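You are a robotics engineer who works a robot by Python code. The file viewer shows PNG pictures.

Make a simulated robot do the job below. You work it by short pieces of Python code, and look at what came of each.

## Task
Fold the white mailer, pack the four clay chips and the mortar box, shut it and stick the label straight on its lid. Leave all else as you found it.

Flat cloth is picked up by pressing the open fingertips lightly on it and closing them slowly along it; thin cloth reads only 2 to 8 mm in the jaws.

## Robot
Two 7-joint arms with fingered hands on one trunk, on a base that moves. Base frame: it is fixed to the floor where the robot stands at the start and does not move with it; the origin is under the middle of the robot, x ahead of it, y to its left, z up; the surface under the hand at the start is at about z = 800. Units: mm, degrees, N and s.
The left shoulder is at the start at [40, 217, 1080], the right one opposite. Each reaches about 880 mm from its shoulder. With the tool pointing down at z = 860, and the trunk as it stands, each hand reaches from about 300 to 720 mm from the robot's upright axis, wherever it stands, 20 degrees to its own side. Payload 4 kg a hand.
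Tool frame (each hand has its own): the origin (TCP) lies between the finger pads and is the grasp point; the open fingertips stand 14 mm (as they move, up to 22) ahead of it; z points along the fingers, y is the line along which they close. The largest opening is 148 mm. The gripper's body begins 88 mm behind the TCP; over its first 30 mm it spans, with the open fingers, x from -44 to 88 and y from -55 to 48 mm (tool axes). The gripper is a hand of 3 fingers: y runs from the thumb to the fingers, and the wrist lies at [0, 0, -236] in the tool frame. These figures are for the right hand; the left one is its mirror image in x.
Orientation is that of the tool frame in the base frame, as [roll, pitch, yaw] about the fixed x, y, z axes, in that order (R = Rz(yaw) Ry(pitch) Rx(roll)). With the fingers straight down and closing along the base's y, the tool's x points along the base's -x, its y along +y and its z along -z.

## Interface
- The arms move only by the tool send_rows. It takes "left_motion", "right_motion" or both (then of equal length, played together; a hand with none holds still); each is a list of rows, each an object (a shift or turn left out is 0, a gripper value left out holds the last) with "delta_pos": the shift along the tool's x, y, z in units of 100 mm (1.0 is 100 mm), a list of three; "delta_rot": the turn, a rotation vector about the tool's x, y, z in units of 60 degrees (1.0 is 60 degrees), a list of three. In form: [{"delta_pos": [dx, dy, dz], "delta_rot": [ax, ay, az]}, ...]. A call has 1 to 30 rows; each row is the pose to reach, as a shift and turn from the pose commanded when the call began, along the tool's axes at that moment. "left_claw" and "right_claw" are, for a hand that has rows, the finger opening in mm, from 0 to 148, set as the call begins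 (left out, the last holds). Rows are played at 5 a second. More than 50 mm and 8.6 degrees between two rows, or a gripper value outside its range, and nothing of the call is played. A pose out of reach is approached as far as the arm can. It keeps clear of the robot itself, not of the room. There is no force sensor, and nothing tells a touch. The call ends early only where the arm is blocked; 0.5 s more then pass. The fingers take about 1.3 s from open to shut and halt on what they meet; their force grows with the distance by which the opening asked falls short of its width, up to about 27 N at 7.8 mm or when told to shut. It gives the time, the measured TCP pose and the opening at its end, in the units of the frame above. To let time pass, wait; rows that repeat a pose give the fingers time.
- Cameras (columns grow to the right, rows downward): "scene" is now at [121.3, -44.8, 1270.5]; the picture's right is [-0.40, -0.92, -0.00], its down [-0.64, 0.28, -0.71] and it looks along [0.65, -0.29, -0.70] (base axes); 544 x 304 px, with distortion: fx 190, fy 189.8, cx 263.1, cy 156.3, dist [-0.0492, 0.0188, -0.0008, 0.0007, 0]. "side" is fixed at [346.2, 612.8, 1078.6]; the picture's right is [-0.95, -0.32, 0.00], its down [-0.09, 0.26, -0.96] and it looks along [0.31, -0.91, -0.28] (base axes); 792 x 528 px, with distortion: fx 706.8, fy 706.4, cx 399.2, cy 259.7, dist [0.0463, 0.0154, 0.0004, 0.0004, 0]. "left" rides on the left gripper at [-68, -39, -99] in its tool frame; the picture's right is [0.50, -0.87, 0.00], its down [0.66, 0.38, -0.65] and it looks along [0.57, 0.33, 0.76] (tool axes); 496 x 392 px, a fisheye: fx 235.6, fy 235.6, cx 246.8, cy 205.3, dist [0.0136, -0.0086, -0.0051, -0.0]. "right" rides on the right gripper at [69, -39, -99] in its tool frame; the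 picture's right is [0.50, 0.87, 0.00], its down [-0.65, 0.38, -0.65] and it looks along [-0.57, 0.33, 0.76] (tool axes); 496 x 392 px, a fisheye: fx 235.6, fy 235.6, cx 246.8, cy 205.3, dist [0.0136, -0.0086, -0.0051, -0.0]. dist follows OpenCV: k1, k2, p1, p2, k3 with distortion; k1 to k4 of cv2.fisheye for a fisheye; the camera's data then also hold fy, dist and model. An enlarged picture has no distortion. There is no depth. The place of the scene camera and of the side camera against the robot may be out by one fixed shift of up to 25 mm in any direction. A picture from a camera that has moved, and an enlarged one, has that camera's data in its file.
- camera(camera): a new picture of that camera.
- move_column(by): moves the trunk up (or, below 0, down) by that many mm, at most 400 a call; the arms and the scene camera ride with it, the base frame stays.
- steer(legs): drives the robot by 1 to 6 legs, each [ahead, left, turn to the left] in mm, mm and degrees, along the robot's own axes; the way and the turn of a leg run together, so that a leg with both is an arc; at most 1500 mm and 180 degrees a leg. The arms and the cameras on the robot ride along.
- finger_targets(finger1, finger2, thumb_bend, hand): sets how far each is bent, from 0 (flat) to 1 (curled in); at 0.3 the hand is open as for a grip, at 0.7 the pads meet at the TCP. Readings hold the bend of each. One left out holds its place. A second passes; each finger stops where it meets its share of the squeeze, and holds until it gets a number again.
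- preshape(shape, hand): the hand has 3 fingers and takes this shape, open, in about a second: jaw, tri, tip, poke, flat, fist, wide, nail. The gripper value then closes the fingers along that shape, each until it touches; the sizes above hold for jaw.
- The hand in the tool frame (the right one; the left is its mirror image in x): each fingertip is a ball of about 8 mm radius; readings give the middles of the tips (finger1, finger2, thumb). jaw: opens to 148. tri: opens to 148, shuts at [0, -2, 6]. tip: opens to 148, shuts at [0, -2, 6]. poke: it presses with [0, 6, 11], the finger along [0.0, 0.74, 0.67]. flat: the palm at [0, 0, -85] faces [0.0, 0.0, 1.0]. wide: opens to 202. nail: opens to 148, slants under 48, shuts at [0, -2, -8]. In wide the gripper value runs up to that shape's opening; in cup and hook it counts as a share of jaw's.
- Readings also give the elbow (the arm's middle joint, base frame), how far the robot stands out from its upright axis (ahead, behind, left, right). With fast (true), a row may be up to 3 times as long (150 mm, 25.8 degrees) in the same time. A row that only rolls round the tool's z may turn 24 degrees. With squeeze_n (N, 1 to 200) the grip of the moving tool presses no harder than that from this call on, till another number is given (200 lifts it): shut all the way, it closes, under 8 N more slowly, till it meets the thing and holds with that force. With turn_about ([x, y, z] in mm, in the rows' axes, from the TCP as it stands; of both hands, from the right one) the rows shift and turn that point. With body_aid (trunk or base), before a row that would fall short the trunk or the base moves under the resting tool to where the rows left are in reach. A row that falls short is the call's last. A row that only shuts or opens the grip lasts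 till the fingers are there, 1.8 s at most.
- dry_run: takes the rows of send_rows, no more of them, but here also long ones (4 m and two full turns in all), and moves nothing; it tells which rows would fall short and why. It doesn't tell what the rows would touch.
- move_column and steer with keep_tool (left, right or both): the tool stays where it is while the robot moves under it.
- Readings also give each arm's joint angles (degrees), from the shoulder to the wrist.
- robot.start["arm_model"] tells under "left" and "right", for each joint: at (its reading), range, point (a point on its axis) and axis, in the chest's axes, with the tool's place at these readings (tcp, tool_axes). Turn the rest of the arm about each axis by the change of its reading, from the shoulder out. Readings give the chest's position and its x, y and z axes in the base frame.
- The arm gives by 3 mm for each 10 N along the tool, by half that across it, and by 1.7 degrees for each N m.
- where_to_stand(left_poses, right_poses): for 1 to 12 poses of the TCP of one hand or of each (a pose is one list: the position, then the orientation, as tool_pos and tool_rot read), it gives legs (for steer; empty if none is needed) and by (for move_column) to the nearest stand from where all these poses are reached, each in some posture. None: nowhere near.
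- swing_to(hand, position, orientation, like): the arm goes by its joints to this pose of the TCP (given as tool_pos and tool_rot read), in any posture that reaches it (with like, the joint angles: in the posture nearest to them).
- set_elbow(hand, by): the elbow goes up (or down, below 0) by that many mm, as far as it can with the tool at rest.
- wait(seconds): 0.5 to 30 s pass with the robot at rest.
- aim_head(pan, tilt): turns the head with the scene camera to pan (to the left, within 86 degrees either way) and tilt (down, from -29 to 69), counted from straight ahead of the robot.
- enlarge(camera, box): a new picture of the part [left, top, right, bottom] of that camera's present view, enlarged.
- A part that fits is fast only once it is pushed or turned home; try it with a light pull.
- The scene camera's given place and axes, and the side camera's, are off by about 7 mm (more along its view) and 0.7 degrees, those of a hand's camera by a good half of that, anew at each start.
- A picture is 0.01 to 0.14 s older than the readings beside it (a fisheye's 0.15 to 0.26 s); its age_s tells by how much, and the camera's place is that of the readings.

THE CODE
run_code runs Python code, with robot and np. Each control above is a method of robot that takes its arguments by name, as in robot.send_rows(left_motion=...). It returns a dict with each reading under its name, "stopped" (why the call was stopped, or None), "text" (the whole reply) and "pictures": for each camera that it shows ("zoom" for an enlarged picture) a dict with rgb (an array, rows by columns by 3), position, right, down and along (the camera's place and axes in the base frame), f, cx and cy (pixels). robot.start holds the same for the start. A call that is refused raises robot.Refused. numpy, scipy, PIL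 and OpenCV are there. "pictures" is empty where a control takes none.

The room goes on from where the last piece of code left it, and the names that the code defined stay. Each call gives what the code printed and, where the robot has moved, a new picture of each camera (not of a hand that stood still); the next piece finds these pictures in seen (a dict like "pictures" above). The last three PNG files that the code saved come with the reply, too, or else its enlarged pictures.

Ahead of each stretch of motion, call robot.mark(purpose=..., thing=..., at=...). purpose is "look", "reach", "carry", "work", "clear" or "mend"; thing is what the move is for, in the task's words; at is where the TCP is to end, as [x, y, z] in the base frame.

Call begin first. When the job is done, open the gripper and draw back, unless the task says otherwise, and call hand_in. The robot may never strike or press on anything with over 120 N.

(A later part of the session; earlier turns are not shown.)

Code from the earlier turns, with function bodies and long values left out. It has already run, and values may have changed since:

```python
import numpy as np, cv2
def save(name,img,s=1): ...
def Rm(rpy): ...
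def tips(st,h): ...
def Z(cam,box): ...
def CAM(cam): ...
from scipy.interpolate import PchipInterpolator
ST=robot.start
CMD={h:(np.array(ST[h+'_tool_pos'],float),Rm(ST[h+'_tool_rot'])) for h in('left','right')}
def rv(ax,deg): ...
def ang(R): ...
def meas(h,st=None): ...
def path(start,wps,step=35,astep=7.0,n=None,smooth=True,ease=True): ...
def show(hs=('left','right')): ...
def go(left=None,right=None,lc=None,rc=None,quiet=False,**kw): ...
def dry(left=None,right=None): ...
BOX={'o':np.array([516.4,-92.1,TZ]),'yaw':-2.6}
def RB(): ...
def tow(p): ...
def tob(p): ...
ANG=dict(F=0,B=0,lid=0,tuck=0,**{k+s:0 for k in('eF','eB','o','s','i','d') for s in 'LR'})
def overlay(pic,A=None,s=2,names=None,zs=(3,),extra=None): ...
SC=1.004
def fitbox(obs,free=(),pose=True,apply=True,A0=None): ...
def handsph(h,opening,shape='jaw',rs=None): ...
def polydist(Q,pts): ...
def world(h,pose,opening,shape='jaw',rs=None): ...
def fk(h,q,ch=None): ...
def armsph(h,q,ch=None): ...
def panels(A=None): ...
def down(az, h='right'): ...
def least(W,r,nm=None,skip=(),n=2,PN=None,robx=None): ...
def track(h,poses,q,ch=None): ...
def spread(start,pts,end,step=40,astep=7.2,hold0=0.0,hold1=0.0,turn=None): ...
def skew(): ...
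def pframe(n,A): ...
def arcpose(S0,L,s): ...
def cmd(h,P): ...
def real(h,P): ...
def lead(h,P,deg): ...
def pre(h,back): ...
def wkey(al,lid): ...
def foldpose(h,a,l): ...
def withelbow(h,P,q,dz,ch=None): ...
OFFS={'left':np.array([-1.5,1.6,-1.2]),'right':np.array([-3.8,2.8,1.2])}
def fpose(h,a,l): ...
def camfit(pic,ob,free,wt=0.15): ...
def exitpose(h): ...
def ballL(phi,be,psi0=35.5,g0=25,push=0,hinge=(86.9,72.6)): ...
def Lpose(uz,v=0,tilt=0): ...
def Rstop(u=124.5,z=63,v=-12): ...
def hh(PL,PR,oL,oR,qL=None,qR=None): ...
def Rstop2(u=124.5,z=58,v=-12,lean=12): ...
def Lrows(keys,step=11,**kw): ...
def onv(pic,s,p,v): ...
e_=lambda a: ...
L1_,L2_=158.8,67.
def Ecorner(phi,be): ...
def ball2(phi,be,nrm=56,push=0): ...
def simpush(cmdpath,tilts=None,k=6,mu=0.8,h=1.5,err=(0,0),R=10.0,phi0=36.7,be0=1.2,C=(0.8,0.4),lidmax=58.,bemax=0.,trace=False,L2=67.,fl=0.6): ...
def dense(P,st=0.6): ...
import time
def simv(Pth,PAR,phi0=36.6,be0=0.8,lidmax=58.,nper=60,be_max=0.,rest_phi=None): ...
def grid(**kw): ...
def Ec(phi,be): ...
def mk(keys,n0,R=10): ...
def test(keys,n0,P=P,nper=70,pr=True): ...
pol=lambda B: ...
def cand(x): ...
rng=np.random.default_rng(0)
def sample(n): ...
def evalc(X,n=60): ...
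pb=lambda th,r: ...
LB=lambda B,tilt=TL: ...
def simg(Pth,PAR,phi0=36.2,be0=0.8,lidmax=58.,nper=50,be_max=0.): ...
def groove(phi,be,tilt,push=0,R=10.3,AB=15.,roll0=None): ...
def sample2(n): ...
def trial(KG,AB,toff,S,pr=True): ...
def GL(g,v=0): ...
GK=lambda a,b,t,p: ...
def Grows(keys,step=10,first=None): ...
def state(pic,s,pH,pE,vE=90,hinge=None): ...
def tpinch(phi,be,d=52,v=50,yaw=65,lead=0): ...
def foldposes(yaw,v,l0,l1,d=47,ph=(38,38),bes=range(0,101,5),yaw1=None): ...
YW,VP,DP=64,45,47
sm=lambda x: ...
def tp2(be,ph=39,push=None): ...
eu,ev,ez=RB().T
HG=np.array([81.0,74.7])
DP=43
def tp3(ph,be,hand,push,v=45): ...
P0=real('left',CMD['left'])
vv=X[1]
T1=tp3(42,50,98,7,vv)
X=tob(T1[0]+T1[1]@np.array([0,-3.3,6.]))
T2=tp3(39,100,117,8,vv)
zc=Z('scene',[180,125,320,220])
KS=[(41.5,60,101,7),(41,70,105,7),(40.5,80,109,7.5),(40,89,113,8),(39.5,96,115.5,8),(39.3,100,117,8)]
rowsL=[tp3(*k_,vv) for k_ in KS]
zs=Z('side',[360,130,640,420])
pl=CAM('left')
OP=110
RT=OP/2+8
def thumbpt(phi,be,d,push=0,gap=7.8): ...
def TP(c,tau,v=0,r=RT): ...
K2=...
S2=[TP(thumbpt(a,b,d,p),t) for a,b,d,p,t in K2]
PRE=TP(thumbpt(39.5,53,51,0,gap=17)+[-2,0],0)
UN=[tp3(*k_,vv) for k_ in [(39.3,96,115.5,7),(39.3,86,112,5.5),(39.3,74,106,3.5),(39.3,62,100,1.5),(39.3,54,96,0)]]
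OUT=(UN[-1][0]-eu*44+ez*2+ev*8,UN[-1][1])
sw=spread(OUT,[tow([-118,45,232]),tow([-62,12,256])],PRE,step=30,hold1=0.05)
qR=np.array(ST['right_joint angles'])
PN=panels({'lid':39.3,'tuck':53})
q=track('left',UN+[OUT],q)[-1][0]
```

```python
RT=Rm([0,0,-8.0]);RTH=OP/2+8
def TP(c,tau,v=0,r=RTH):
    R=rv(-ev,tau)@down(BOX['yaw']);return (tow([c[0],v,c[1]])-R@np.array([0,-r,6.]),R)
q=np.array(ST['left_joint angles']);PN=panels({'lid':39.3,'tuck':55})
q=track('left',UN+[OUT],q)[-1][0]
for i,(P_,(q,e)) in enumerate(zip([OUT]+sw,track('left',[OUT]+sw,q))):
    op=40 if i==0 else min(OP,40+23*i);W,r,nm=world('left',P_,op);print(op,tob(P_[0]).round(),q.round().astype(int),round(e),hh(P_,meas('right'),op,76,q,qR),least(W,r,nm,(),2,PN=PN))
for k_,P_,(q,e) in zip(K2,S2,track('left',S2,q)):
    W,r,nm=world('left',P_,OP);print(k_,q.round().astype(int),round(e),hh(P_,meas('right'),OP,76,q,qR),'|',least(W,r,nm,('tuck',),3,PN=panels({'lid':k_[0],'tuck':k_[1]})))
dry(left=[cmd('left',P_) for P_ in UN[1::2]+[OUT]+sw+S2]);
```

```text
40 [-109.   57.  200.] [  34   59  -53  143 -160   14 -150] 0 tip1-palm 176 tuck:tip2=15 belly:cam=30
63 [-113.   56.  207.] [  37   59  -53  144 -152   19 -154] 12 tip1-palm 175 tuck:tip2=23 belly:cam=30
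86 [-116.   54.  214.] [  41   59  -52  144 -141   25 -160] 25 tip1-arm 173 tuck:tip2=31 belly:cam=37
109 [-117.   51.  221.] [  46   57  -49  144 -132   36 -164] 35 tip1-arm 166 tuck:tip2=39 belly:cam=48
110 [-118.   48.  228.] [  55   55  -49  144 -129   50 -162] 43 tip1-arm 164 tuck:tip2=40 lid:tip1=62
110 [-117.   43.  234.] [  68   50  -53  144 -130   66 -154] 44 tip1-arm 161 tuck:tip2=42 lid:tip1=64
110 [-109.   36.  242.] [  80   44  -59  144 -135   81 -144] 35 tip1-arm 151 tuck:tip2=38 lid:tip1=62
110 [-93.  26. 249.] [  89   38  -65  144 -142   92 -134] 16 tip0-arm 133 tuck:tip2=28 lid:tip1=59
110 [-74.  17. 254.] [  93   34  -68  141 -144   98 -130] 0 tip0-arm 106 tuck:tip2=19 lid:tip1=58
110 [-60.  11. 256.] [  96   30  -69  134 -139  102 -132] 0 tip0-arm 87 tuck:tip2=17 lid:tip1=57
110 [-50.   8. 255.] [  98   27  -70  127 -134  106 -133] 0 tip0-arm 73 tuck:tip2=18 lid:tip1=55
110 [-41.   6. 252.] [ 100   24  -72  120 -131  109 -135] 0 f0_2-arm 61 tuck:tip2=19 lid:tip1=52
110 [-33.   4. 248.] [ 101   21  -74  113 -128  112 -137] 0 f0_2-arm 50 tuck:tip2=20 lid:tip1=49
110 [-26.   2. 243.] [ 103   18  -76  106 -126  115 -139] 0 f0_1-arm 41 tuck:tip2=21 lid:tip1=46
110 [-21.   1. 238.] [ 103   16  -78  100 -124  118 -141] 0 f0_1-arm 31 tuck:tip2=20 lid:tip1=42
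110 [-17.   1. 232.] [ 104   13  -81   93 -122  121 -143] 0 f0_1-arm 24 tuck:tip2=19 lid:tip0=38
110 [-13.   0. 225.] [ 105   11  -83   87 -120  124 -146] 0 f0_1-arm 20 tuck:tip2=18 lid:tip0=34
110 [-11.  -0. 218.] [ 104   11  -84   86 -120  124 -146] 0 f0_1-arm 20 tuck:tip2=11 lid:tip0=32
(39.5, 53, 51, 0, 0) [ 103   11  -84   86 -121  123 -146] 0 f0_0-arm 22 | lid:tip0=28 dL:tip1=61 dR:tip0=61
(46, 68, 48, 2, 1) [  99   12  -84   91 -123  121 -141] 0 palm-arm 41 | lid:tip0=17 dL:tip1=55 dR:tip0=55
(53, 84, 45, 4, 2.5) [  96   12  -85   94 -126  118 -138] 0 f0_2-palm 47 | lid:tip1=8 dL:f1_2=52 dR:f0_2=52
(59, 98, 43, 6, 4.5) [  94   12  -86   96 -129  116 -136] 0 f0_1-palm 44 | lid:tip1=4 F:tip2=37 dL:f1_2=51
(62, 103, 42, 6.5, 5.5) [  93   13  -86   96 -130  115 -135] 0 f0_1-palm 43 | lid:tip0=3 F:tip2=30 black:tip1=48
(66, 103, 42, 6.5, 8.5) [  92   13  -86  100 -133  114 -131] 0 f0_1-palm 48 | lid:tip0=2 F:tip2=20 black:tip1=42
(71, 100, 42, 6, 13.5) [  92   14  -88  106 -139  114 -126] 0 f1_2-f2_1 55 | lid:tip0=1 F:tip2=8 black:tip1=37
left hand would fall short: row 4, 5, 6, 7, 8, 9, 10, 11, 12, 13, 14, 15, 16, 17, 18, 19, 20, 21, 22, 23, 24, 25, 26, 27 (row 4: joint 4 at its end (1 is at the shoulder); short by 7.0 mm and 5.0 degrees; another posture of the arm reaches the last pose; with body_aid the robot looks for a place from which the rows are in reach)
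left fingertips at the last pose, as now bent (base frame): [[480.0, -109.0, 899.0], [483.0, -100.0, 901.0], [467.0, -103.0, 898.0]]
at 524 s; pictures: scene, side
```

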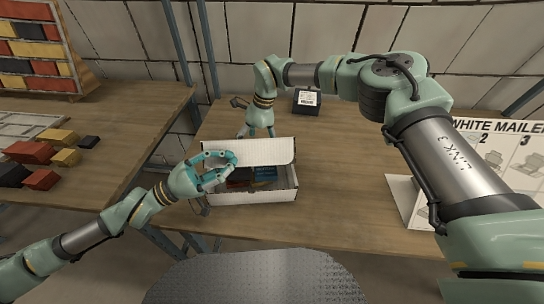

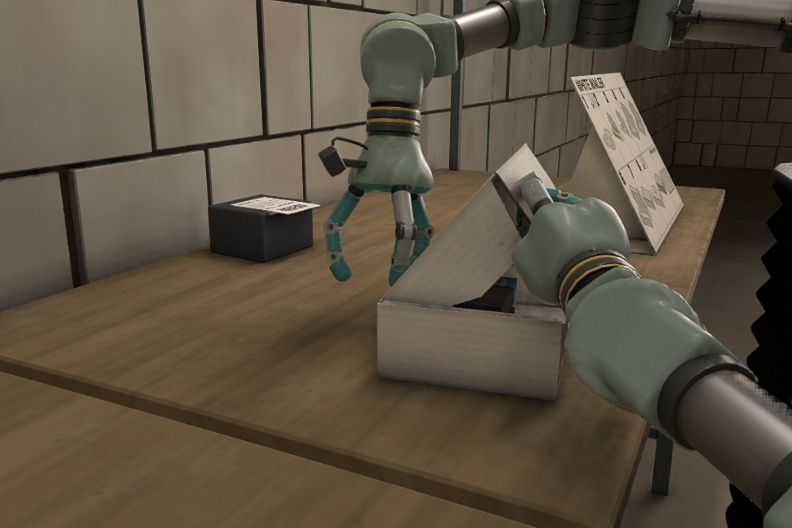

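```python
def ori(hand,yaw): return tpinch(0,hand,0,0,yaw,0)[1]
Pu=UN[-1];qU=track('left',UN,np.array(ST['left_joint angles']))[-1][0];pu=tob(Pu[0]);pe=tob(PRE[0]);print(pu.round(),qU.round(),ang(ori(0,0).T@PRE[1]))
SH=fk('left',qU)[2][1]
def j4(P_):
    w=P_[0]-P_[1][:,2]*236;return np.linalg.norm(w-SH)
print('dist at j4=%.0f:'%qU[3],j4(Pu), [ (round(j4(P_)),round(q[3]),round(e)) for P_,(q,e) in zip([OUT]+sw[6:10],track('left',[OUT]+sw[:10],qU)[:1]+track('left',[OUT]+sw[:10],qU)[7:])])
PNs=[panels({'lid':39.5,'tuck':b}) for b in (50,60)]
def wayout(x,N=17):
    t=np.arange(1,N+1)/N;t=t-0.2*np.sin(2*np.pi*t)/(2*np.pi);tk=[0,0.2,0.45,0.72,1]
    K=np.array([[*pu,96,64],x[0:5],x[5:10],x[10:15],[*pe,0,0]]);F=PchipInterpolator(tk,K)(t)
    return [(tow(f[:3]),ori(f[3],f[4])) for f in F]
ops=lambda i:28 if i<3 else min(OP,28+23*(i-2))
HS={o_:handsph('left',o_) for o_ in set(ops(i) for i in range(30))|{OP}}
def cost(x,pr=False):
    Wp=wayout(x);A=[Pu]+Wp;c=0;L=sum(np.linalg.norm(A[i+1][0]-A[i][0]) for i in range(len(Wp)));An=[ang(A[i][1].T@A[i+1][1]) for i in range(len(Wp))]
    for i,P_ in enumerate(Wp):
        C,r,nm=HS[ops(i)];Bq=tob(P_[0]+C@P_[1].T)/SC;m=1e9
        for PN in PNs:
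            for n in ('tuck','dL','lid'):
                T,pts=PN[n];m=min(m,(polydist((Bq-T[:3,3])@T[:3,:3],pts)-r).min())
        need=min(9,1+3*i) if i<len(Wp)-1 else 5
        c+=30*max(0,need-m)+20*max(0,283-j4(P_))+60*max(0,An[i]-8.2)
        if pr: print(i,tob(P_[0]).round(),'clear %.0f dist %.0f turn %.1f'%(m,j4(P_),An[i]))
    return c+L+2*sum(An)
x0=np.array([-85,75,205,78,64, -85,75,235,42,52, -45,30,245,14,28.]);sd=np.array([8,10,8,5,4]*3,float);t0=time.time()
for it in range(16):
    X=x0+sd*rng.normal(size=(36,15));X[0]=x0;sc=np.array([cost(x) for x in X]);el=np.argsort(sc)[:7];x0=X[el].mean(0);sd=0.7*sd+0.3*X[el].std(0)*1.15
    if time.time()-t0>70: break
print(it,cost(x0,True),x0.round())
```

```text
[-65.  49. 198.] [  43.   56.  -59.  135. -155.   10. -151.] 9.203265937114464e-15
dist at j4=135: 313.38761884994364 [(274, 143, 0), (244, 144, 16), (282, 141, 0), (318, 134, 0), (350, 127, 0)]
0 [-65.  57. 198.] clear 1 dist 311 turn 5.0
1 [-65.  64. 199.] clear 1 dist 308 turn 5.3
2 [-65.  70. 200.] clear -1 dist 306 turn 5.6
3 [-65.  75. 202.] clear 6 dist 304 turn 6.1
4 [-67.  79. 207.] clear 9 dist 300 turn 6.9
5 [-70.  83. 217.] clear 10 dist 292 turn 7.8
6 [-74.  86. 229.] clear 15 dist 287 turn 8.1
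7 [-75.  86. 238.] clear 21 dist 288 turn 7.7
8 [-72.  78. 247.] clear 23 dist 295 turn 7.5
9 [-67.  63. 255.] clear 28 dist 308 turn 7.7
10 [-60.  47. 261.] clear 32 dist 330 turn 7.9
11 [-53.  35. 262.] clear 34 dist 356 turn 7.9
12 [-46.  26. 258.] clear 33 dist 386 turn 8.1
13 [-38.  18. 251.] clear 29 dist 417 turn 8.1
14 [-29.  12. 242.] clear 22 dist 450 turn 8.0
15 [-20.   5. 231.] clear 15 dist 482 turn 7.9
16 [-11.  -0. 218.] clear 7 dist 515 turn 8.0
15 882.1167061807009 [-65.  75. 202.  74.  63. -75.  87. 236.  46.  55. -55.  38. 262.  24.  35.]
at 524 s; pictures: none, as the robot has not moved
```

```python
robot.mark(purpose='work',thing='tuck flap of the mailer lid',at=UN[-1][0].round().tolist())
go(left=[cmd('left',P_) for P_ in UN]);print(ST['left_fingertips'],ST['left_elbow']);show(['right'])
zs=Z('side',[360,130,640,420]);save('a.png',overlay(zs,s=1,names=['lid','tuck','oL'],zs=(0,),A={'lid':39.3,'tuck':54}),1.5)
Wp=wayout(x0)
for i,P_ in enumerate(Wp[:9]):
    out=[]
    for op in (min(OP,10+20*(i+1)),min(OP,40+23*(i+1))):
        W,r,nm=world('left',P_,op);out.append('%d: '%op+least(W,r,nm,(),2,PN=panels({'lid':39.5,'tuck':55})))
    print(i,' | '.join(out))
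```

```text
t 526.5
left pos [424.8 -55.4 996. ] err [-1.3  1.4 -1. ] aerr 0.4 open 4.4 q [41.4, 56.5, -58.2, 135.4, -156.8, 9.7, -149.5] 
   tips(box) [[-67.8, 42.6, 200.5], [-60.3, 46.3, 202.3], [-61.8, 46.2, 189.0]]
[[-5.5, 4.0, 4.8], [3.0, 5.0, 4.8], [0.4, -8.1, 3.6]] [174.6, 390.1, 953.2]
right pos [ 606.4 -107.6  861.4] err [-3.   3.1  2.1] aerr 0.4 open 75.6 q [99.6, 8.6, -114.8, 61.0, -82.5, 78.1, -101.6] 
   tips(box) [[160.3, -5.1, 55.9], [94.7, -50.1, 47.3], [88.5, 27.4, 65.2]]
0 30: tuck:tip2=6 lid:f1_2=20 | 63: tuck:tip1=15 lid:tip1=18
1 50: tuck:tip1=10 lid:tip1=15 | 86: lid:tip1=17 tuck:tip1=17
2 70: lid:tip1=12 tuck:tip1=12 | 109: lid:f1_2=19 tuck:f1_2=19
3 90: lid:tip1=12 tuck:tip1=12 | 110: lid:f1_2=16 tuck:f1_2=16
4 110: lid:f1_2=15 tuck:f1_2=15 | 110: lid:f1_2=15 tuck:f1_2=15
5 110: lid:tip1=16 tuck:tip1=16 | 110: lid:tip1=16 tuck:tip1=16
6 110: tuck:tip2=17 lid:tip1=19 | 110: tuck:tip2=17 lid:tip1=19
7 110: tuck:tip2=21 lid:tip1=22 | 110: tuck:tip2=21 lid:tip1=22
8 110: lid:tip1=26 tuck:tip2=26 | 110: lid:tip1=26 tuck:tip2=26
at 526 s; pictures: scene, left, side, a.png
```

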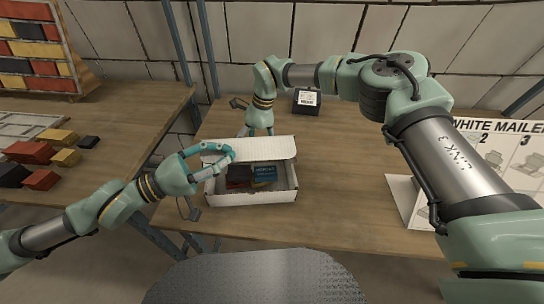

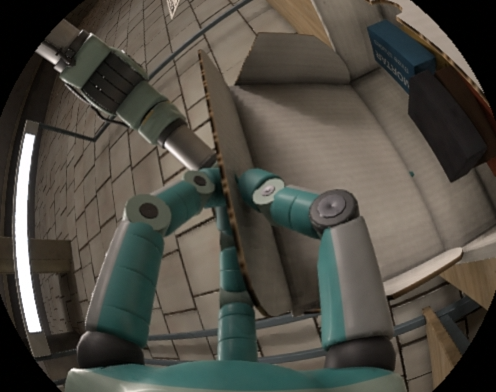

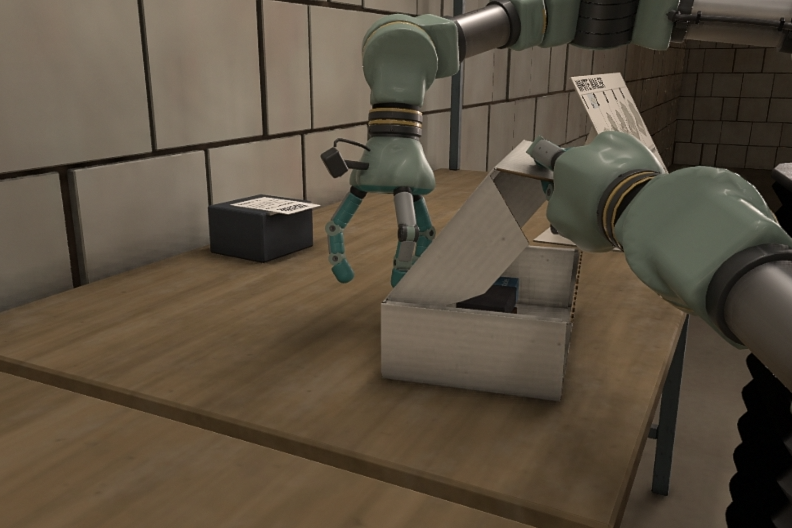

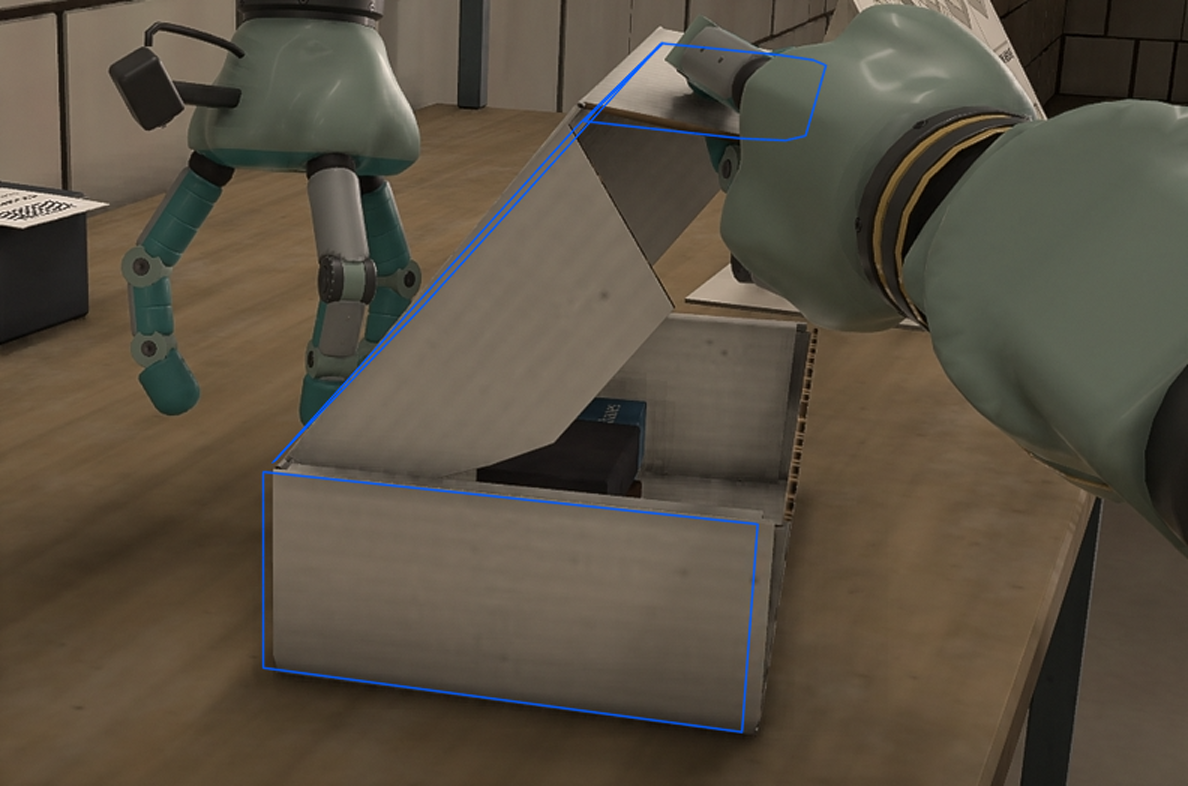

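```python
OFFS['left']=np.array([-1.6,1.4,-1.0])
Wp2=[(P_[0]+ez*min(5,1.5*(i+1))-eu*min(2,i),P_[1]) for i,P_ in enumerate(Wp)]
oldB=dict(BOX);BOX['o']=BOX['o']-eu*3.5
q=np.array(ST['left_joint angles']);qR=np.array(ST['right_joint angles'])
for i,(P_,(q,e)) in enumerate(zip(Wp2,track('left',Wp2,q))):
    op=min(OP,10+20*(i+1));W,r,nm=world('left',P_,op);print(i,q.round().astype(int),round(e),hh(P_,meas('right'),op,76,q,qR),least(W,r,nm,(),1,PN=panels({'lid':36.5,'tuck':58})))
BOX.update(oldB)
rr=dry(left=[cmd('left',P_) for P_ in Wp2+S2]);assert 'every row is in reach' in rr['text']
robot.mark(purpose='reach',thing='tuck flap of the mailer lid',at=Wp2[-1][0].round().tolist())
go(left=[cmd('left',P_) for P_ in Wp2],lc=OP);print(ST['left_fingertips'],ST['left_elbow'])
zs=Z('side',[360,130,640,420]);save('a.png',overlay(zs,s=1,names=['oL'],zs=(0,),extra=list(tips(ST,'left'))),1.5)
```

```text
0 [  46   59  -61  136 -152   11 -147] 0 tip1-palm 136 tuck:tip1=4
1 [  49   61  -63  136 -147   12 -145] 0 tip1-palm 137 tuck:tip1=9
2 [  54   63  -66  137 -142   14 -143] 0 tip1-f2_0 137 tuck:tip1=11
3 [  58   64  -69  137 -135   15 -143] 0 tip1-f2_0 134 lid:tip1=11
4 [  63   65  -70  138 -129   20 -141] 0 tip1-f2_0 133 lid:f1_2=13
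5 [  67   65  -69  140 -124   27 -138] 0 tip1-f2_0 140 lid:tip1=15
6 [  73   65  -68  141 -120   36 -134] 0 tip1-f2_0 148 lid:tip1=19
7 [  78   63  -68  140 -116   45 -131] 0 tip1-f2_0 153 lid:tip1=22
8 [  85   59  -68  139 -115   55 -126] 0 tip0-arm 143 lid:tip1=27
9 [  91   53  -70  136 -115   65 -121] 0 tip0-arm 122 lid:tip1=32
10 [  97   46  -73  131 -114   73 -119] 0 tip0-arm 100 lid:tip1=36
11 [ 102   40  -75  126 -111   80 -119] 0 tip0-arm 82 lid:tip1=37
12 [ 106   34  -79  119 -109   87 -121] 0 tip0-arm 67 lid:tip1=35
13 [ 108   29  -83  112 -107   92 -124] 0 f0_2-arm 54 lid:tip1=31
14 [ 110   23  -87  104 -105   98 -128] 0 f0_1-arm 42 lid:tip1=28
15 [ 112   17  -91   95 -104  103 -134] 0 f0_1-arm 28 tuck:tip2=21
16 [ 113   11  -97   86 -103  109 -141] 0 f0_1-arm 17 tuck:tip2=12
every row is in reach
left fingertips at the last pose, as now bent (base frame): [[479.0, -108.0, 901.0], [479.0, -99.0, 902.0], [467.0, -103.0, 899.0]]
t 531.0
left pos [ 477.9 -102.7 1022.4] err [-2.5  1.1 -0.8] aerr 0.5 open 108.3 q [112.4, 11.7, -95.0, 88.0, -103.7, 109.9, -139.9] 
   tips(box) [[18.1, -53.7, 217.8], [16.5, 53.4, 216.8], [-75.7, -1.3, 217.7]]
[[-53.6, 31.4, 5.6], [53.5, 30.5, 6.1], [-0.6, -62.1, 5.6]] [361.2, 152.6, 1247.0]
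at 531 s; pictures: scene, left, side, a.png
```

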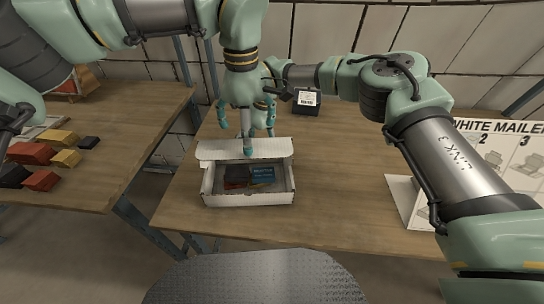

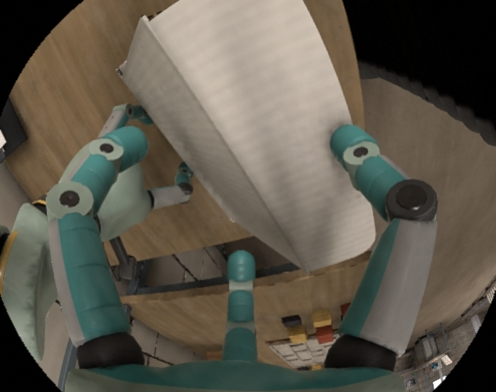

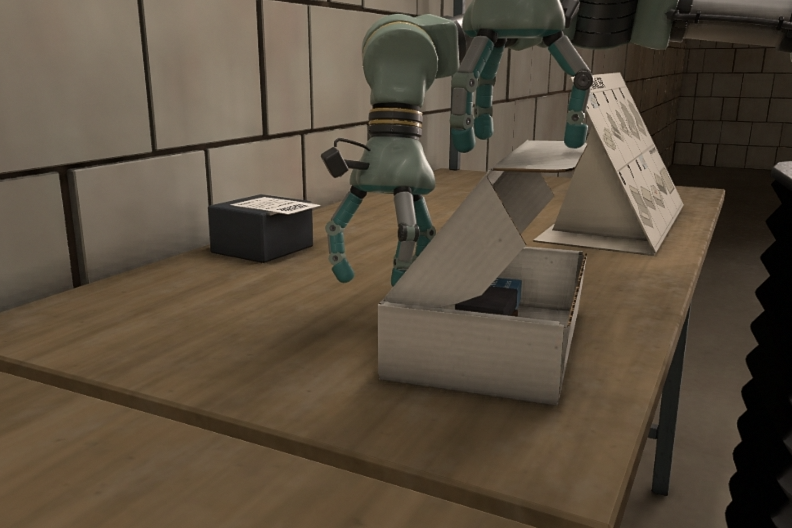

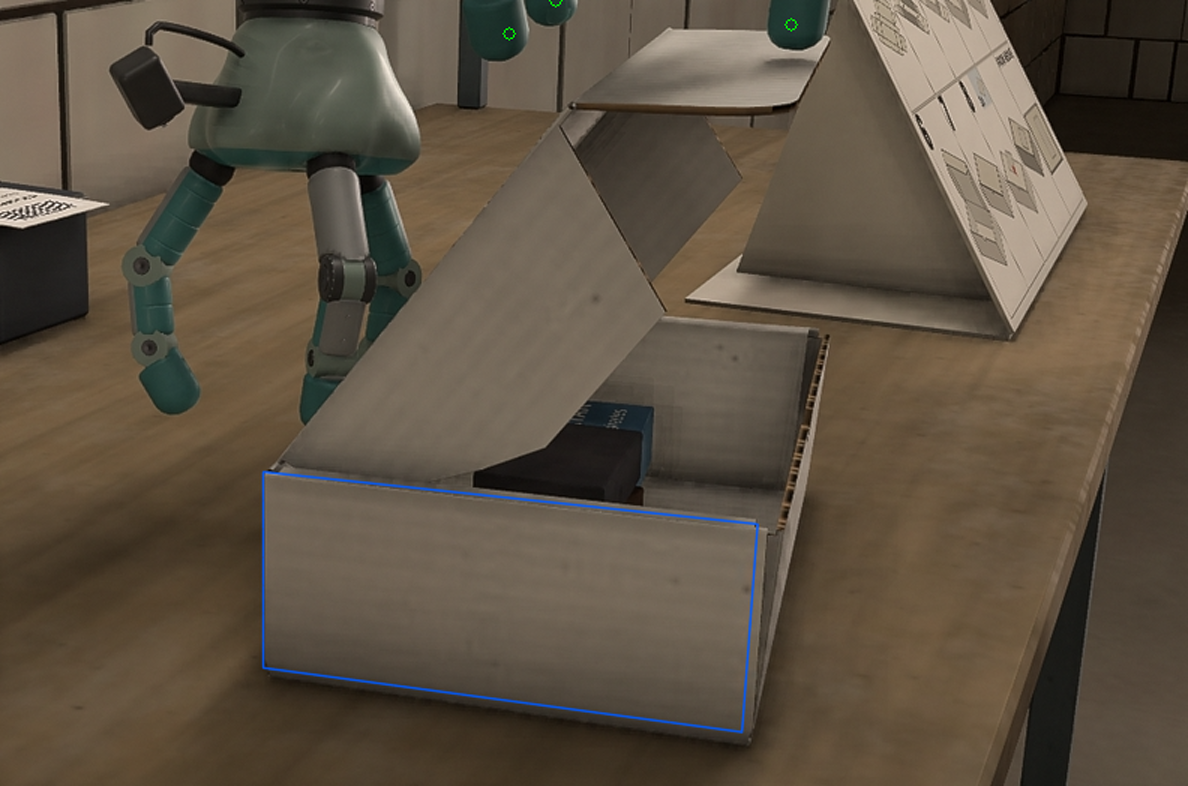

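```python
ANG.update(lid=36.5,tuck=55,B=90,F=87)
obs=[(zs,1.5,(265,474),'oL',(82,197),0),(zs,1.5,(766,530),'oL',(-82,197),0),(zs,1.5,(749,742),'oL',(-82,124.6),0),(zs,1.5,(829,336),'F',(-153.3,-122),0),(zs,1.5,(573,105),'lid',(309.5,114),1.5),(zs,1.5,(669,29),'lid',(309.5,-114),0),(zs,1.5,(798,102),'tuck',(377,90),0)]
fitbox(obs,free=('lid','tuck'));eu,ev,ez=RB().T
save('a.png',overlay(zs,s=1,names=['oL','F','lid','tuck','dL'],zs=(0,),extra=list(tips(ST,'left'))),1.5)
pl=CAM('left');save('b.png',overlay(pl,s=2,names=['lid','tuck','B'],zs=(0,)))
pr=CAM('right');save('c.png',overlay(pr,s=2,names=['lid','B'],zs=(0,)))
print(onv(zs,1.5,(273,470),122),onv(zs,1.5,(573,105),114),onv(zs,1.5,(669,29),-114),onv(zs,1.5,(798,102),90));show()
```

```text
fit [484.6 -98.2] yaw 0.84 {'lid': np.float64(36.1), 'tuck': np.float64(52.1)} res mm [1.7 0.5 0.3 0.8 2.8 1.2 0.1]
[82.9 73.9] [-13.2 202.9] [-11.2 202.5] [-79.7 204. ]
left pos [ 477.9 -102.7 1022.4] err [-2.5  1.1 -0.8] aerr 0.5 open 108.3 q [112.4, 11.7, -95.0, 88.0, -103.7, 109.9, -139.9] 
   tips(box) [[26.5, -56.9, 217.8], [21.8, 50.1, 216.8], [-68.8, -7.2, 217.7]]
right pos [ 606.5 -108.1  862.7] err [-2.9  2.6  3.4] aerr 0.5 open 75.7 q [99.5, 8.7, -114.8, 61.2, -82.6, 77.9, -101.3] 
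   tips(box) [[167.3, -4.7, 57.2], [103.0, -51.5, 48.6], [94.7, 25.8, 66.5]]
at 531 s; pictures: a.png, b.png, c.png
```

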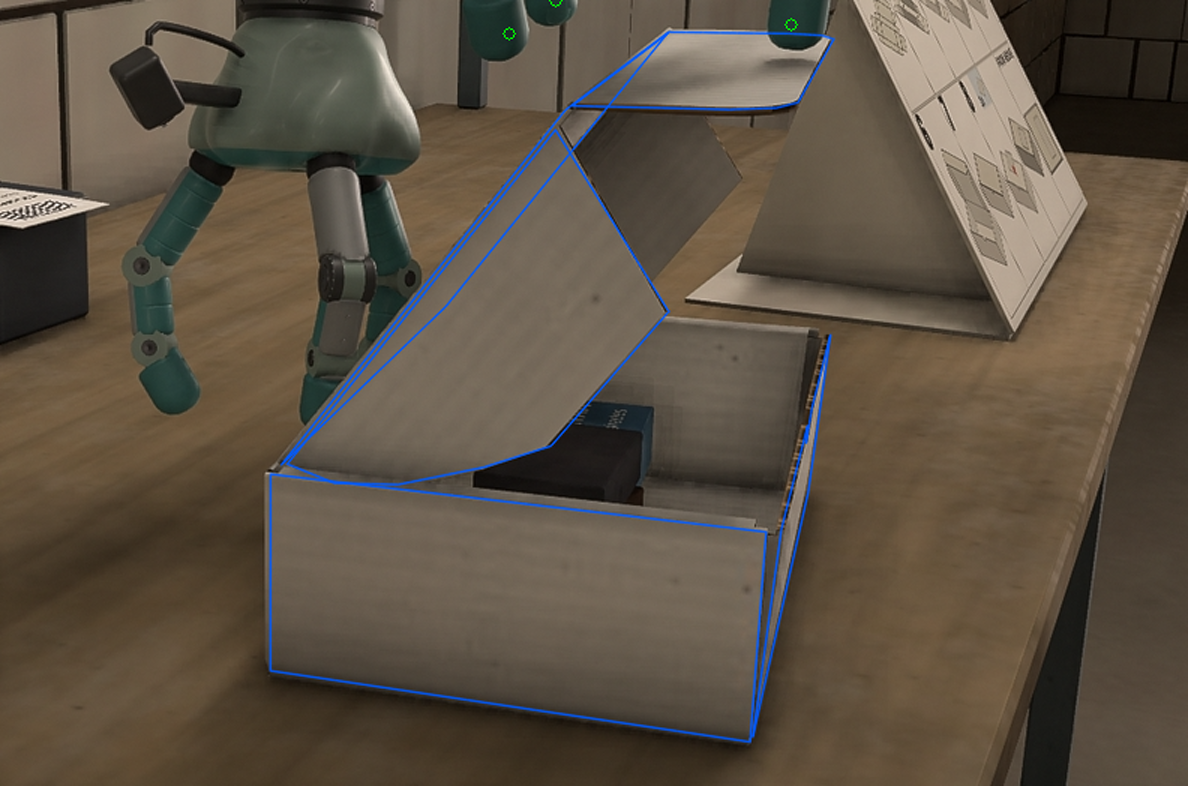

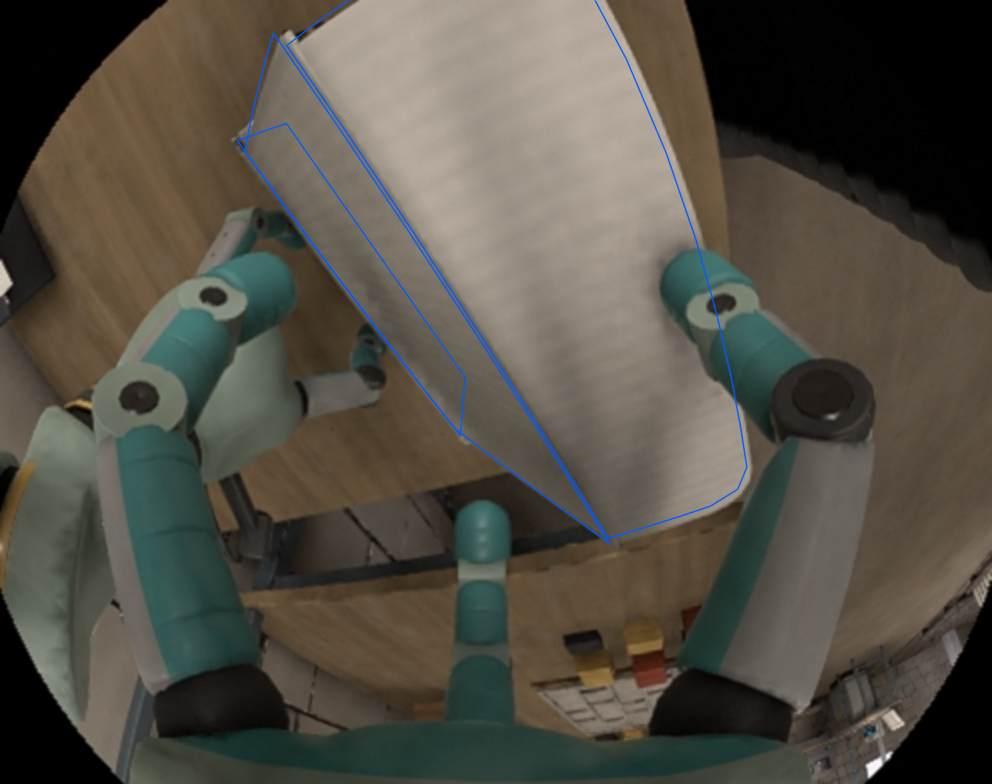

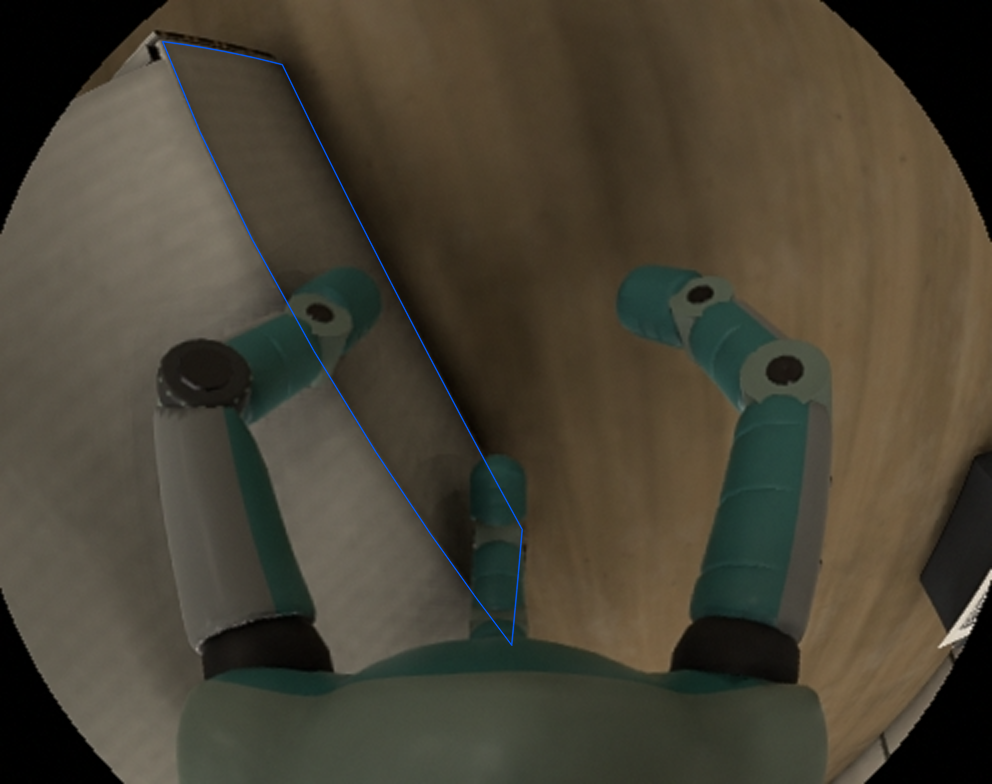

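```python
HG=np.array([81.5,74.4]);B0=dict(BOX)
def TPk(k_,v=-5):
    a,b,d,p,t,s=k_;BOX.update(o=B0['o']+Rm([0,0,B0['yaw']])[:,0]*s,yaw=B0['yaw']+1.6*s/7);P_=TP(thumbpt(a,b,d,p),t,v,62.3);BOX.update(B0);return P_
K3=[(36.1,52,53,0,0,0),(45,68,50,2,1,0),(52,84,47,4,2.5,3),(58,98,45,5.5,4.5,6.5),(61.5,102,44,6,5.5,7)]
P0=real('left',CMD['left']);rowsL=path(P0,[TPk(k_) for k_ in K3],step=11)
print(len(rowsL),[tob(TPk(k_)[0]).round().tolist() for k_ in K3])
robot.mark(purpose='work',thing='lid and tuck flap of the mailer',at=rowsL[-1][0].round().tolist())
go(left=[cmd('left',P_) for P_ in rowsL]);print(ST['left_fingertips']);show(['right'])
BOX.update(o=B0['o']+eu*7,yaw=B0['yaw']+1.6);eu,ev,ez=RB().T
zs=Z('side',[360,180,630,410]);save('a.png',overlay(zs,s=1,names=['oL','lid','tuck'],zs=(0,),A={'lid':61.5,'tuck':102},extra=list(tips(ST,'left'))),1.5)
z2=Z('side',[520,225,620,330]);save('b.png',z2,1.5)
```

```text
12 [[-2.0, -5.0, 218.0], [-16.0, -5.0, 180.0], [-13.0, -5.0, 150.0], [-5.0, -5.0, 129.0], [-4.0, -5.0, 120.0]]
t 533.9
left pos [ 478.9 -104.3  920.1] err [-3.7  0.6 -0.5] aerr 0.3 open 111.1 q [102.6, 12.8, -97.8, 98.2, -115.0, 99.7, -126.3] 
   tips(box) [[28.4, -60.3, 118.7], [26.2, 50.0, 118.3], [-68.3, -8.2, 108.6]]
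[[-55.3, 32.2, 5.3], [55.0, 33.2, 6.0], [-0.4, -63.5, 6.1]]
right pos [ 606.3 -107.9  862.8] err [-3.1  2.8  3.5] aerr 0.4 open 75.6 q [99.7, 8.6, -114.8, 60.9, -82.4, 78.3, -101.5] 
   tips(box) [[167.1, -4.6, 57.2], [102.6, -51.3, 48.8], [94.5, 26.0, 66.7]]
at 534 s; pictures: scene, left, side, a.png, b.png
```

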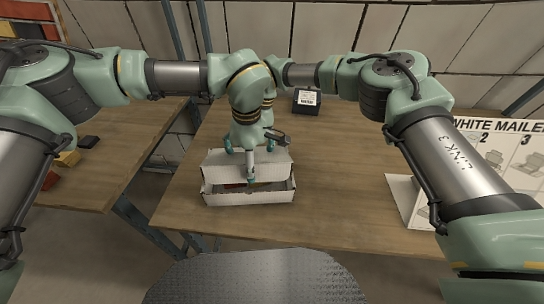

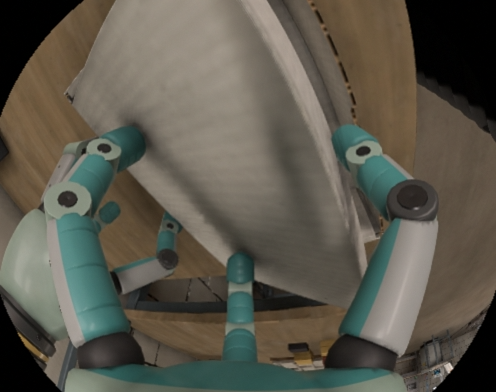

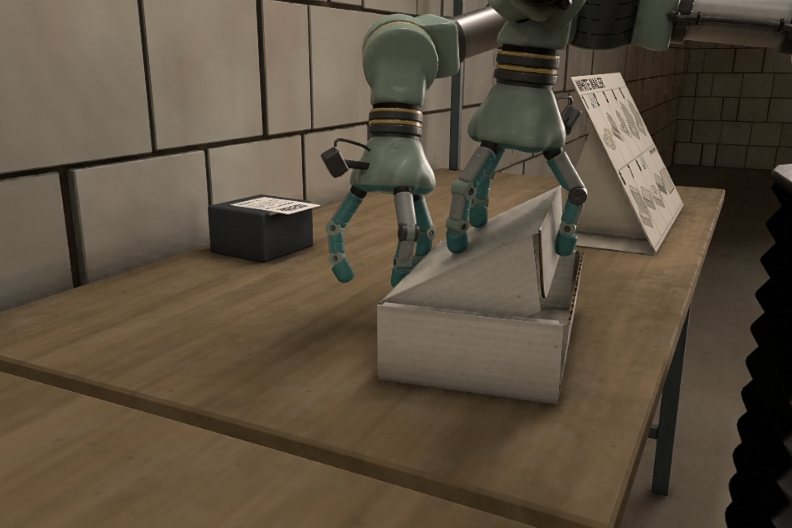

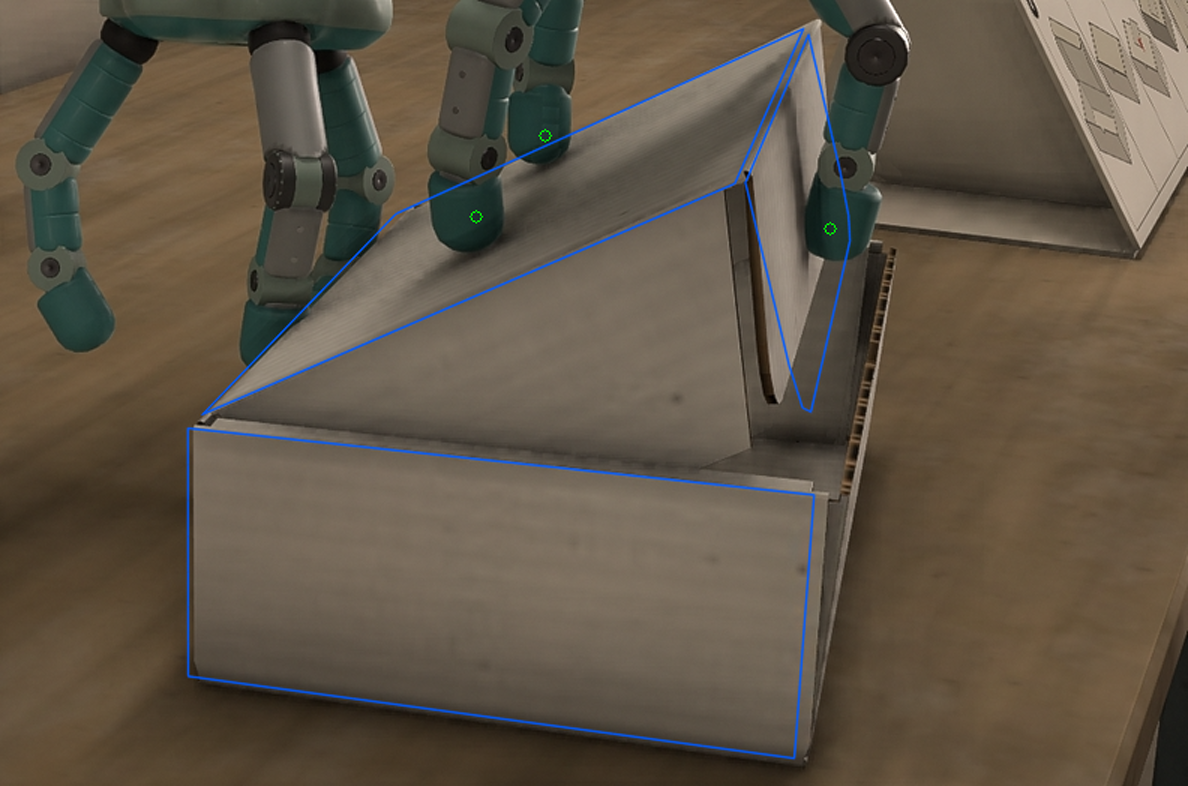

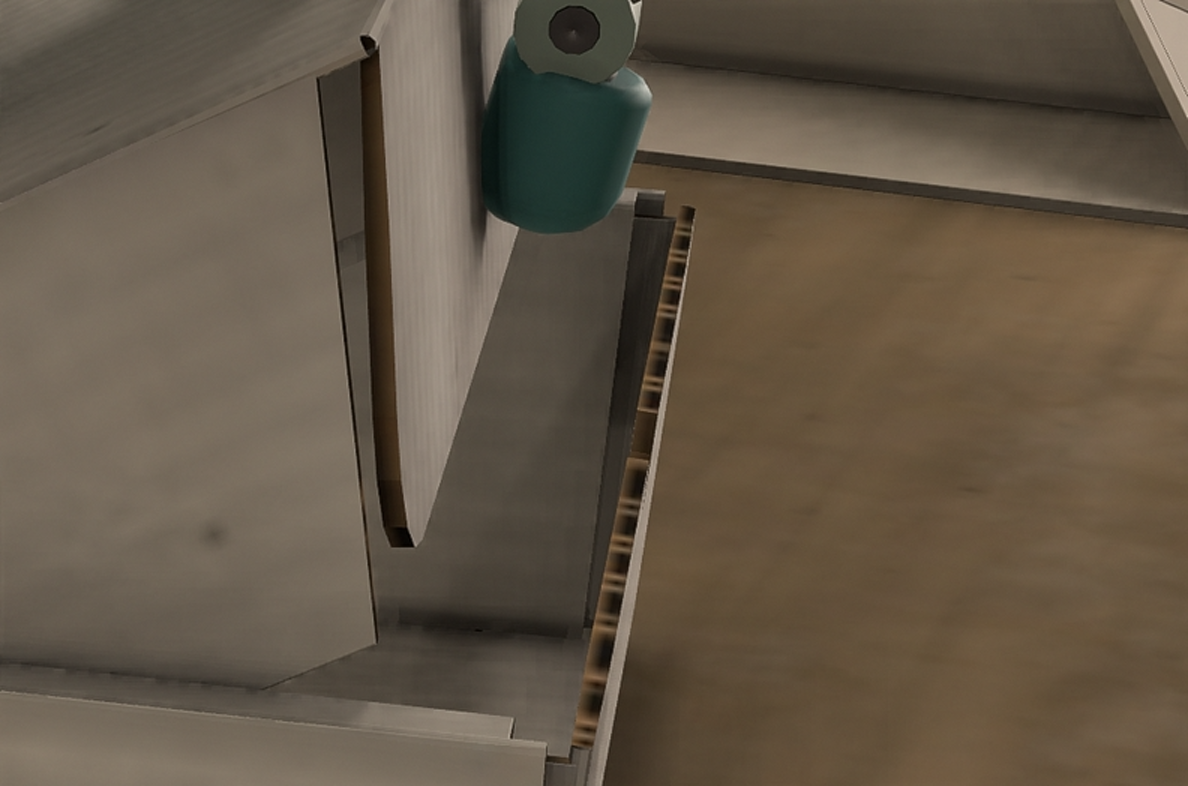

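```python
BOX.update(B0);eu,ev,ez=RB().T
for n,p,v in (('rear top',(193,428),126),('front top',(827,494),126),('front bottom',(808,765),126),('far front top',(894,251),-122),('near front top',(850,495),122),('hinge',(200,424),122)): print(n,onv(zs,1.5,p,v).round(1))
ph,be=state(z2,1.5,(367,42),(417,546));H=onv(z2,1.5,(367,42),114);T=tob(tips(ST,'left'))
print('thumb d,n',round((T[2][[0,2]]-H)@e_(ph+be),1),round((T[2][[0,2]]-H)@e_(ph+be-90),1),'fingers s,n',[(round((t[[0,2]]-HG)@e_(ph),1),round((t[[0,2]]-HG)@e_(ph-90),1)) for t in T[:2]])
```

```text
rear top [85.2 73.2]
front top [-82.2  75.4]
front bottom [-82.6   1. ]
far front top [-82.   73.5]
near front top [-87.5  74.3]
hinge [84.6 73.1]
H [-56.1 152.6] E [-63.3  85.4] L1 158.3 L2 67.6 phi 60.4 beta 114.6
thumb d,n 44.9 8.4 fingers s,n [(np.float64(68.1), np.float64(12.2)), (np.float64(69.7), np.float64(10.8))]
at 534 s; pictures: none, as the robot has not moved
```

```python
BOX.update(o=B0['o']+eu*2.6,yaw=B0['yaw']+0.6);eu,ev,ez=RB().T;HG=np.array([81.5,74.2])
OFFS['left']=np.array([-2.8,0.8,-0.5])
def both(phi,be,d=45,nf=9.0,r=63.3,v=-6):
    c=HG+L1_*e_(phi)+d*e_(phi+be)+8.0*e_(phi+be-90)
    nb=(c-HG)@e_(phi-90);tau=phi-90+np.degrees(np.arcsin((nf-nb)/(1.5*r)));f=c+1.5*r*e_(tau-90)
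    return TP(c,tau,v,r),tau,c,f
ks=[(63,111,10.5),(66,106.5,9.5),(68.5,102,9),(70,99.5,8.7)]
for a,b,nf in ks: P_,tau,c,f=both(a,b,nf=nf);print(a,b,round(tau,1),c.round(1),f.round(1),'tip',Ec(a,b).round(1),'s',round((f-HG)@e_(a),1))
P0=real('left',CMD['left']);r1=path(P0,[both(a,b,nf=nf)[0] for a,b,nf in ks],step=7)
_,tau,c,f=both(70,99.5,nf=8.7);sF=(f-HG)@e_(70)
def FP_(phi,tau,r,nf,s=sF,v=-6):
    f=HG+s*e_(phi)+nf*e_(phi-90);R=rv(-ev,tau)@down(BOX['yaw']);return (tow([f[0],v,f[1]])-R@np.array([0,r/2,6.]),R)
r2=[FP_(70,tau,72,8.7),FP_(70.5,tau-1,82,8.7),FP_(73,tau-3,82,8.5),FP_(78,tau-6,82,8.2),FP_(83,3.5,82,8),FP_(87.5,1,82,7.6),FP_(90,0,82,7.2),FP_(91,0,82,7.0)]
for P_ in r2: W,r,nm=world('left',P_,148);print(tob(W[np.array(nm)=='tip2'][0]).round(),tob(W[np.array(nm)=='tip0'][0]).round(),hh(P_,meas('right'),148,76))
robot.mark(purpose='work',thing='lid of the mailer',at=r2[-1][0].round().tolist())
go(left=[cmd('left',P_) for P_ in r1])
z2=Z('side',[500,235,620,345]);save('b.png',z2,1.5)
```

```text
63 111 8.7 [-72.7 102.4] [ 21.2 116.7] tip [-68.1  80.8] s 73.0
66 106.5 11.3 [-77.4  95.2] [ 15.7 113.9] tip [-73.4  73.5] s 76.2
68.5 102 13.7 [-81.6  89.3] [ 10.7 111.8] tip [-78.4  67.5] s 79.6
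70 99.5 15.0 [-83.8  85.7] [  7.9 110.2] tip [-81.   63.8] s 81.4
[-106.   -6.   80.] [ 13. -77. 112.] tip1-f2_1 62
[-112.   -6.   80.] [  8. -77. 110.] tip1-f2_1 67
[-114.   -6.   81.] [  6. -77. 106.] f1_2-f2_1 68
[-118.   -6.   80.] [  4. -77.  99.] f1_2-f2_1 71
[-121.   -6.   85.] [  2. -77.  92.] f1_2-f2_1 73
[-123.   -6.   83.] [  0. -77.  85.] wrist-wrist 69
[-123.   -6.   81.] [  0. -77.  81.] wrist-wrist 65
[-123.   -6.   80.] [ -0. -77.  80.] wrist-wrist 65
t 535.9
left pos [ 465.6 -104.8  907.7] err [-0.4  0.8  0.1] aerr 0.6 open 110.0 q [102.7, 13.6, -99.8, 110.7, -126.0, 97.0, -112.7] 
   tips(box) [[10.7, -61.3, 112.2], [11.8, 49.0, 111.4], [-80.5, -6.0, 86.2]]
at 536 s; pictures: scene, left, side, b.png
```

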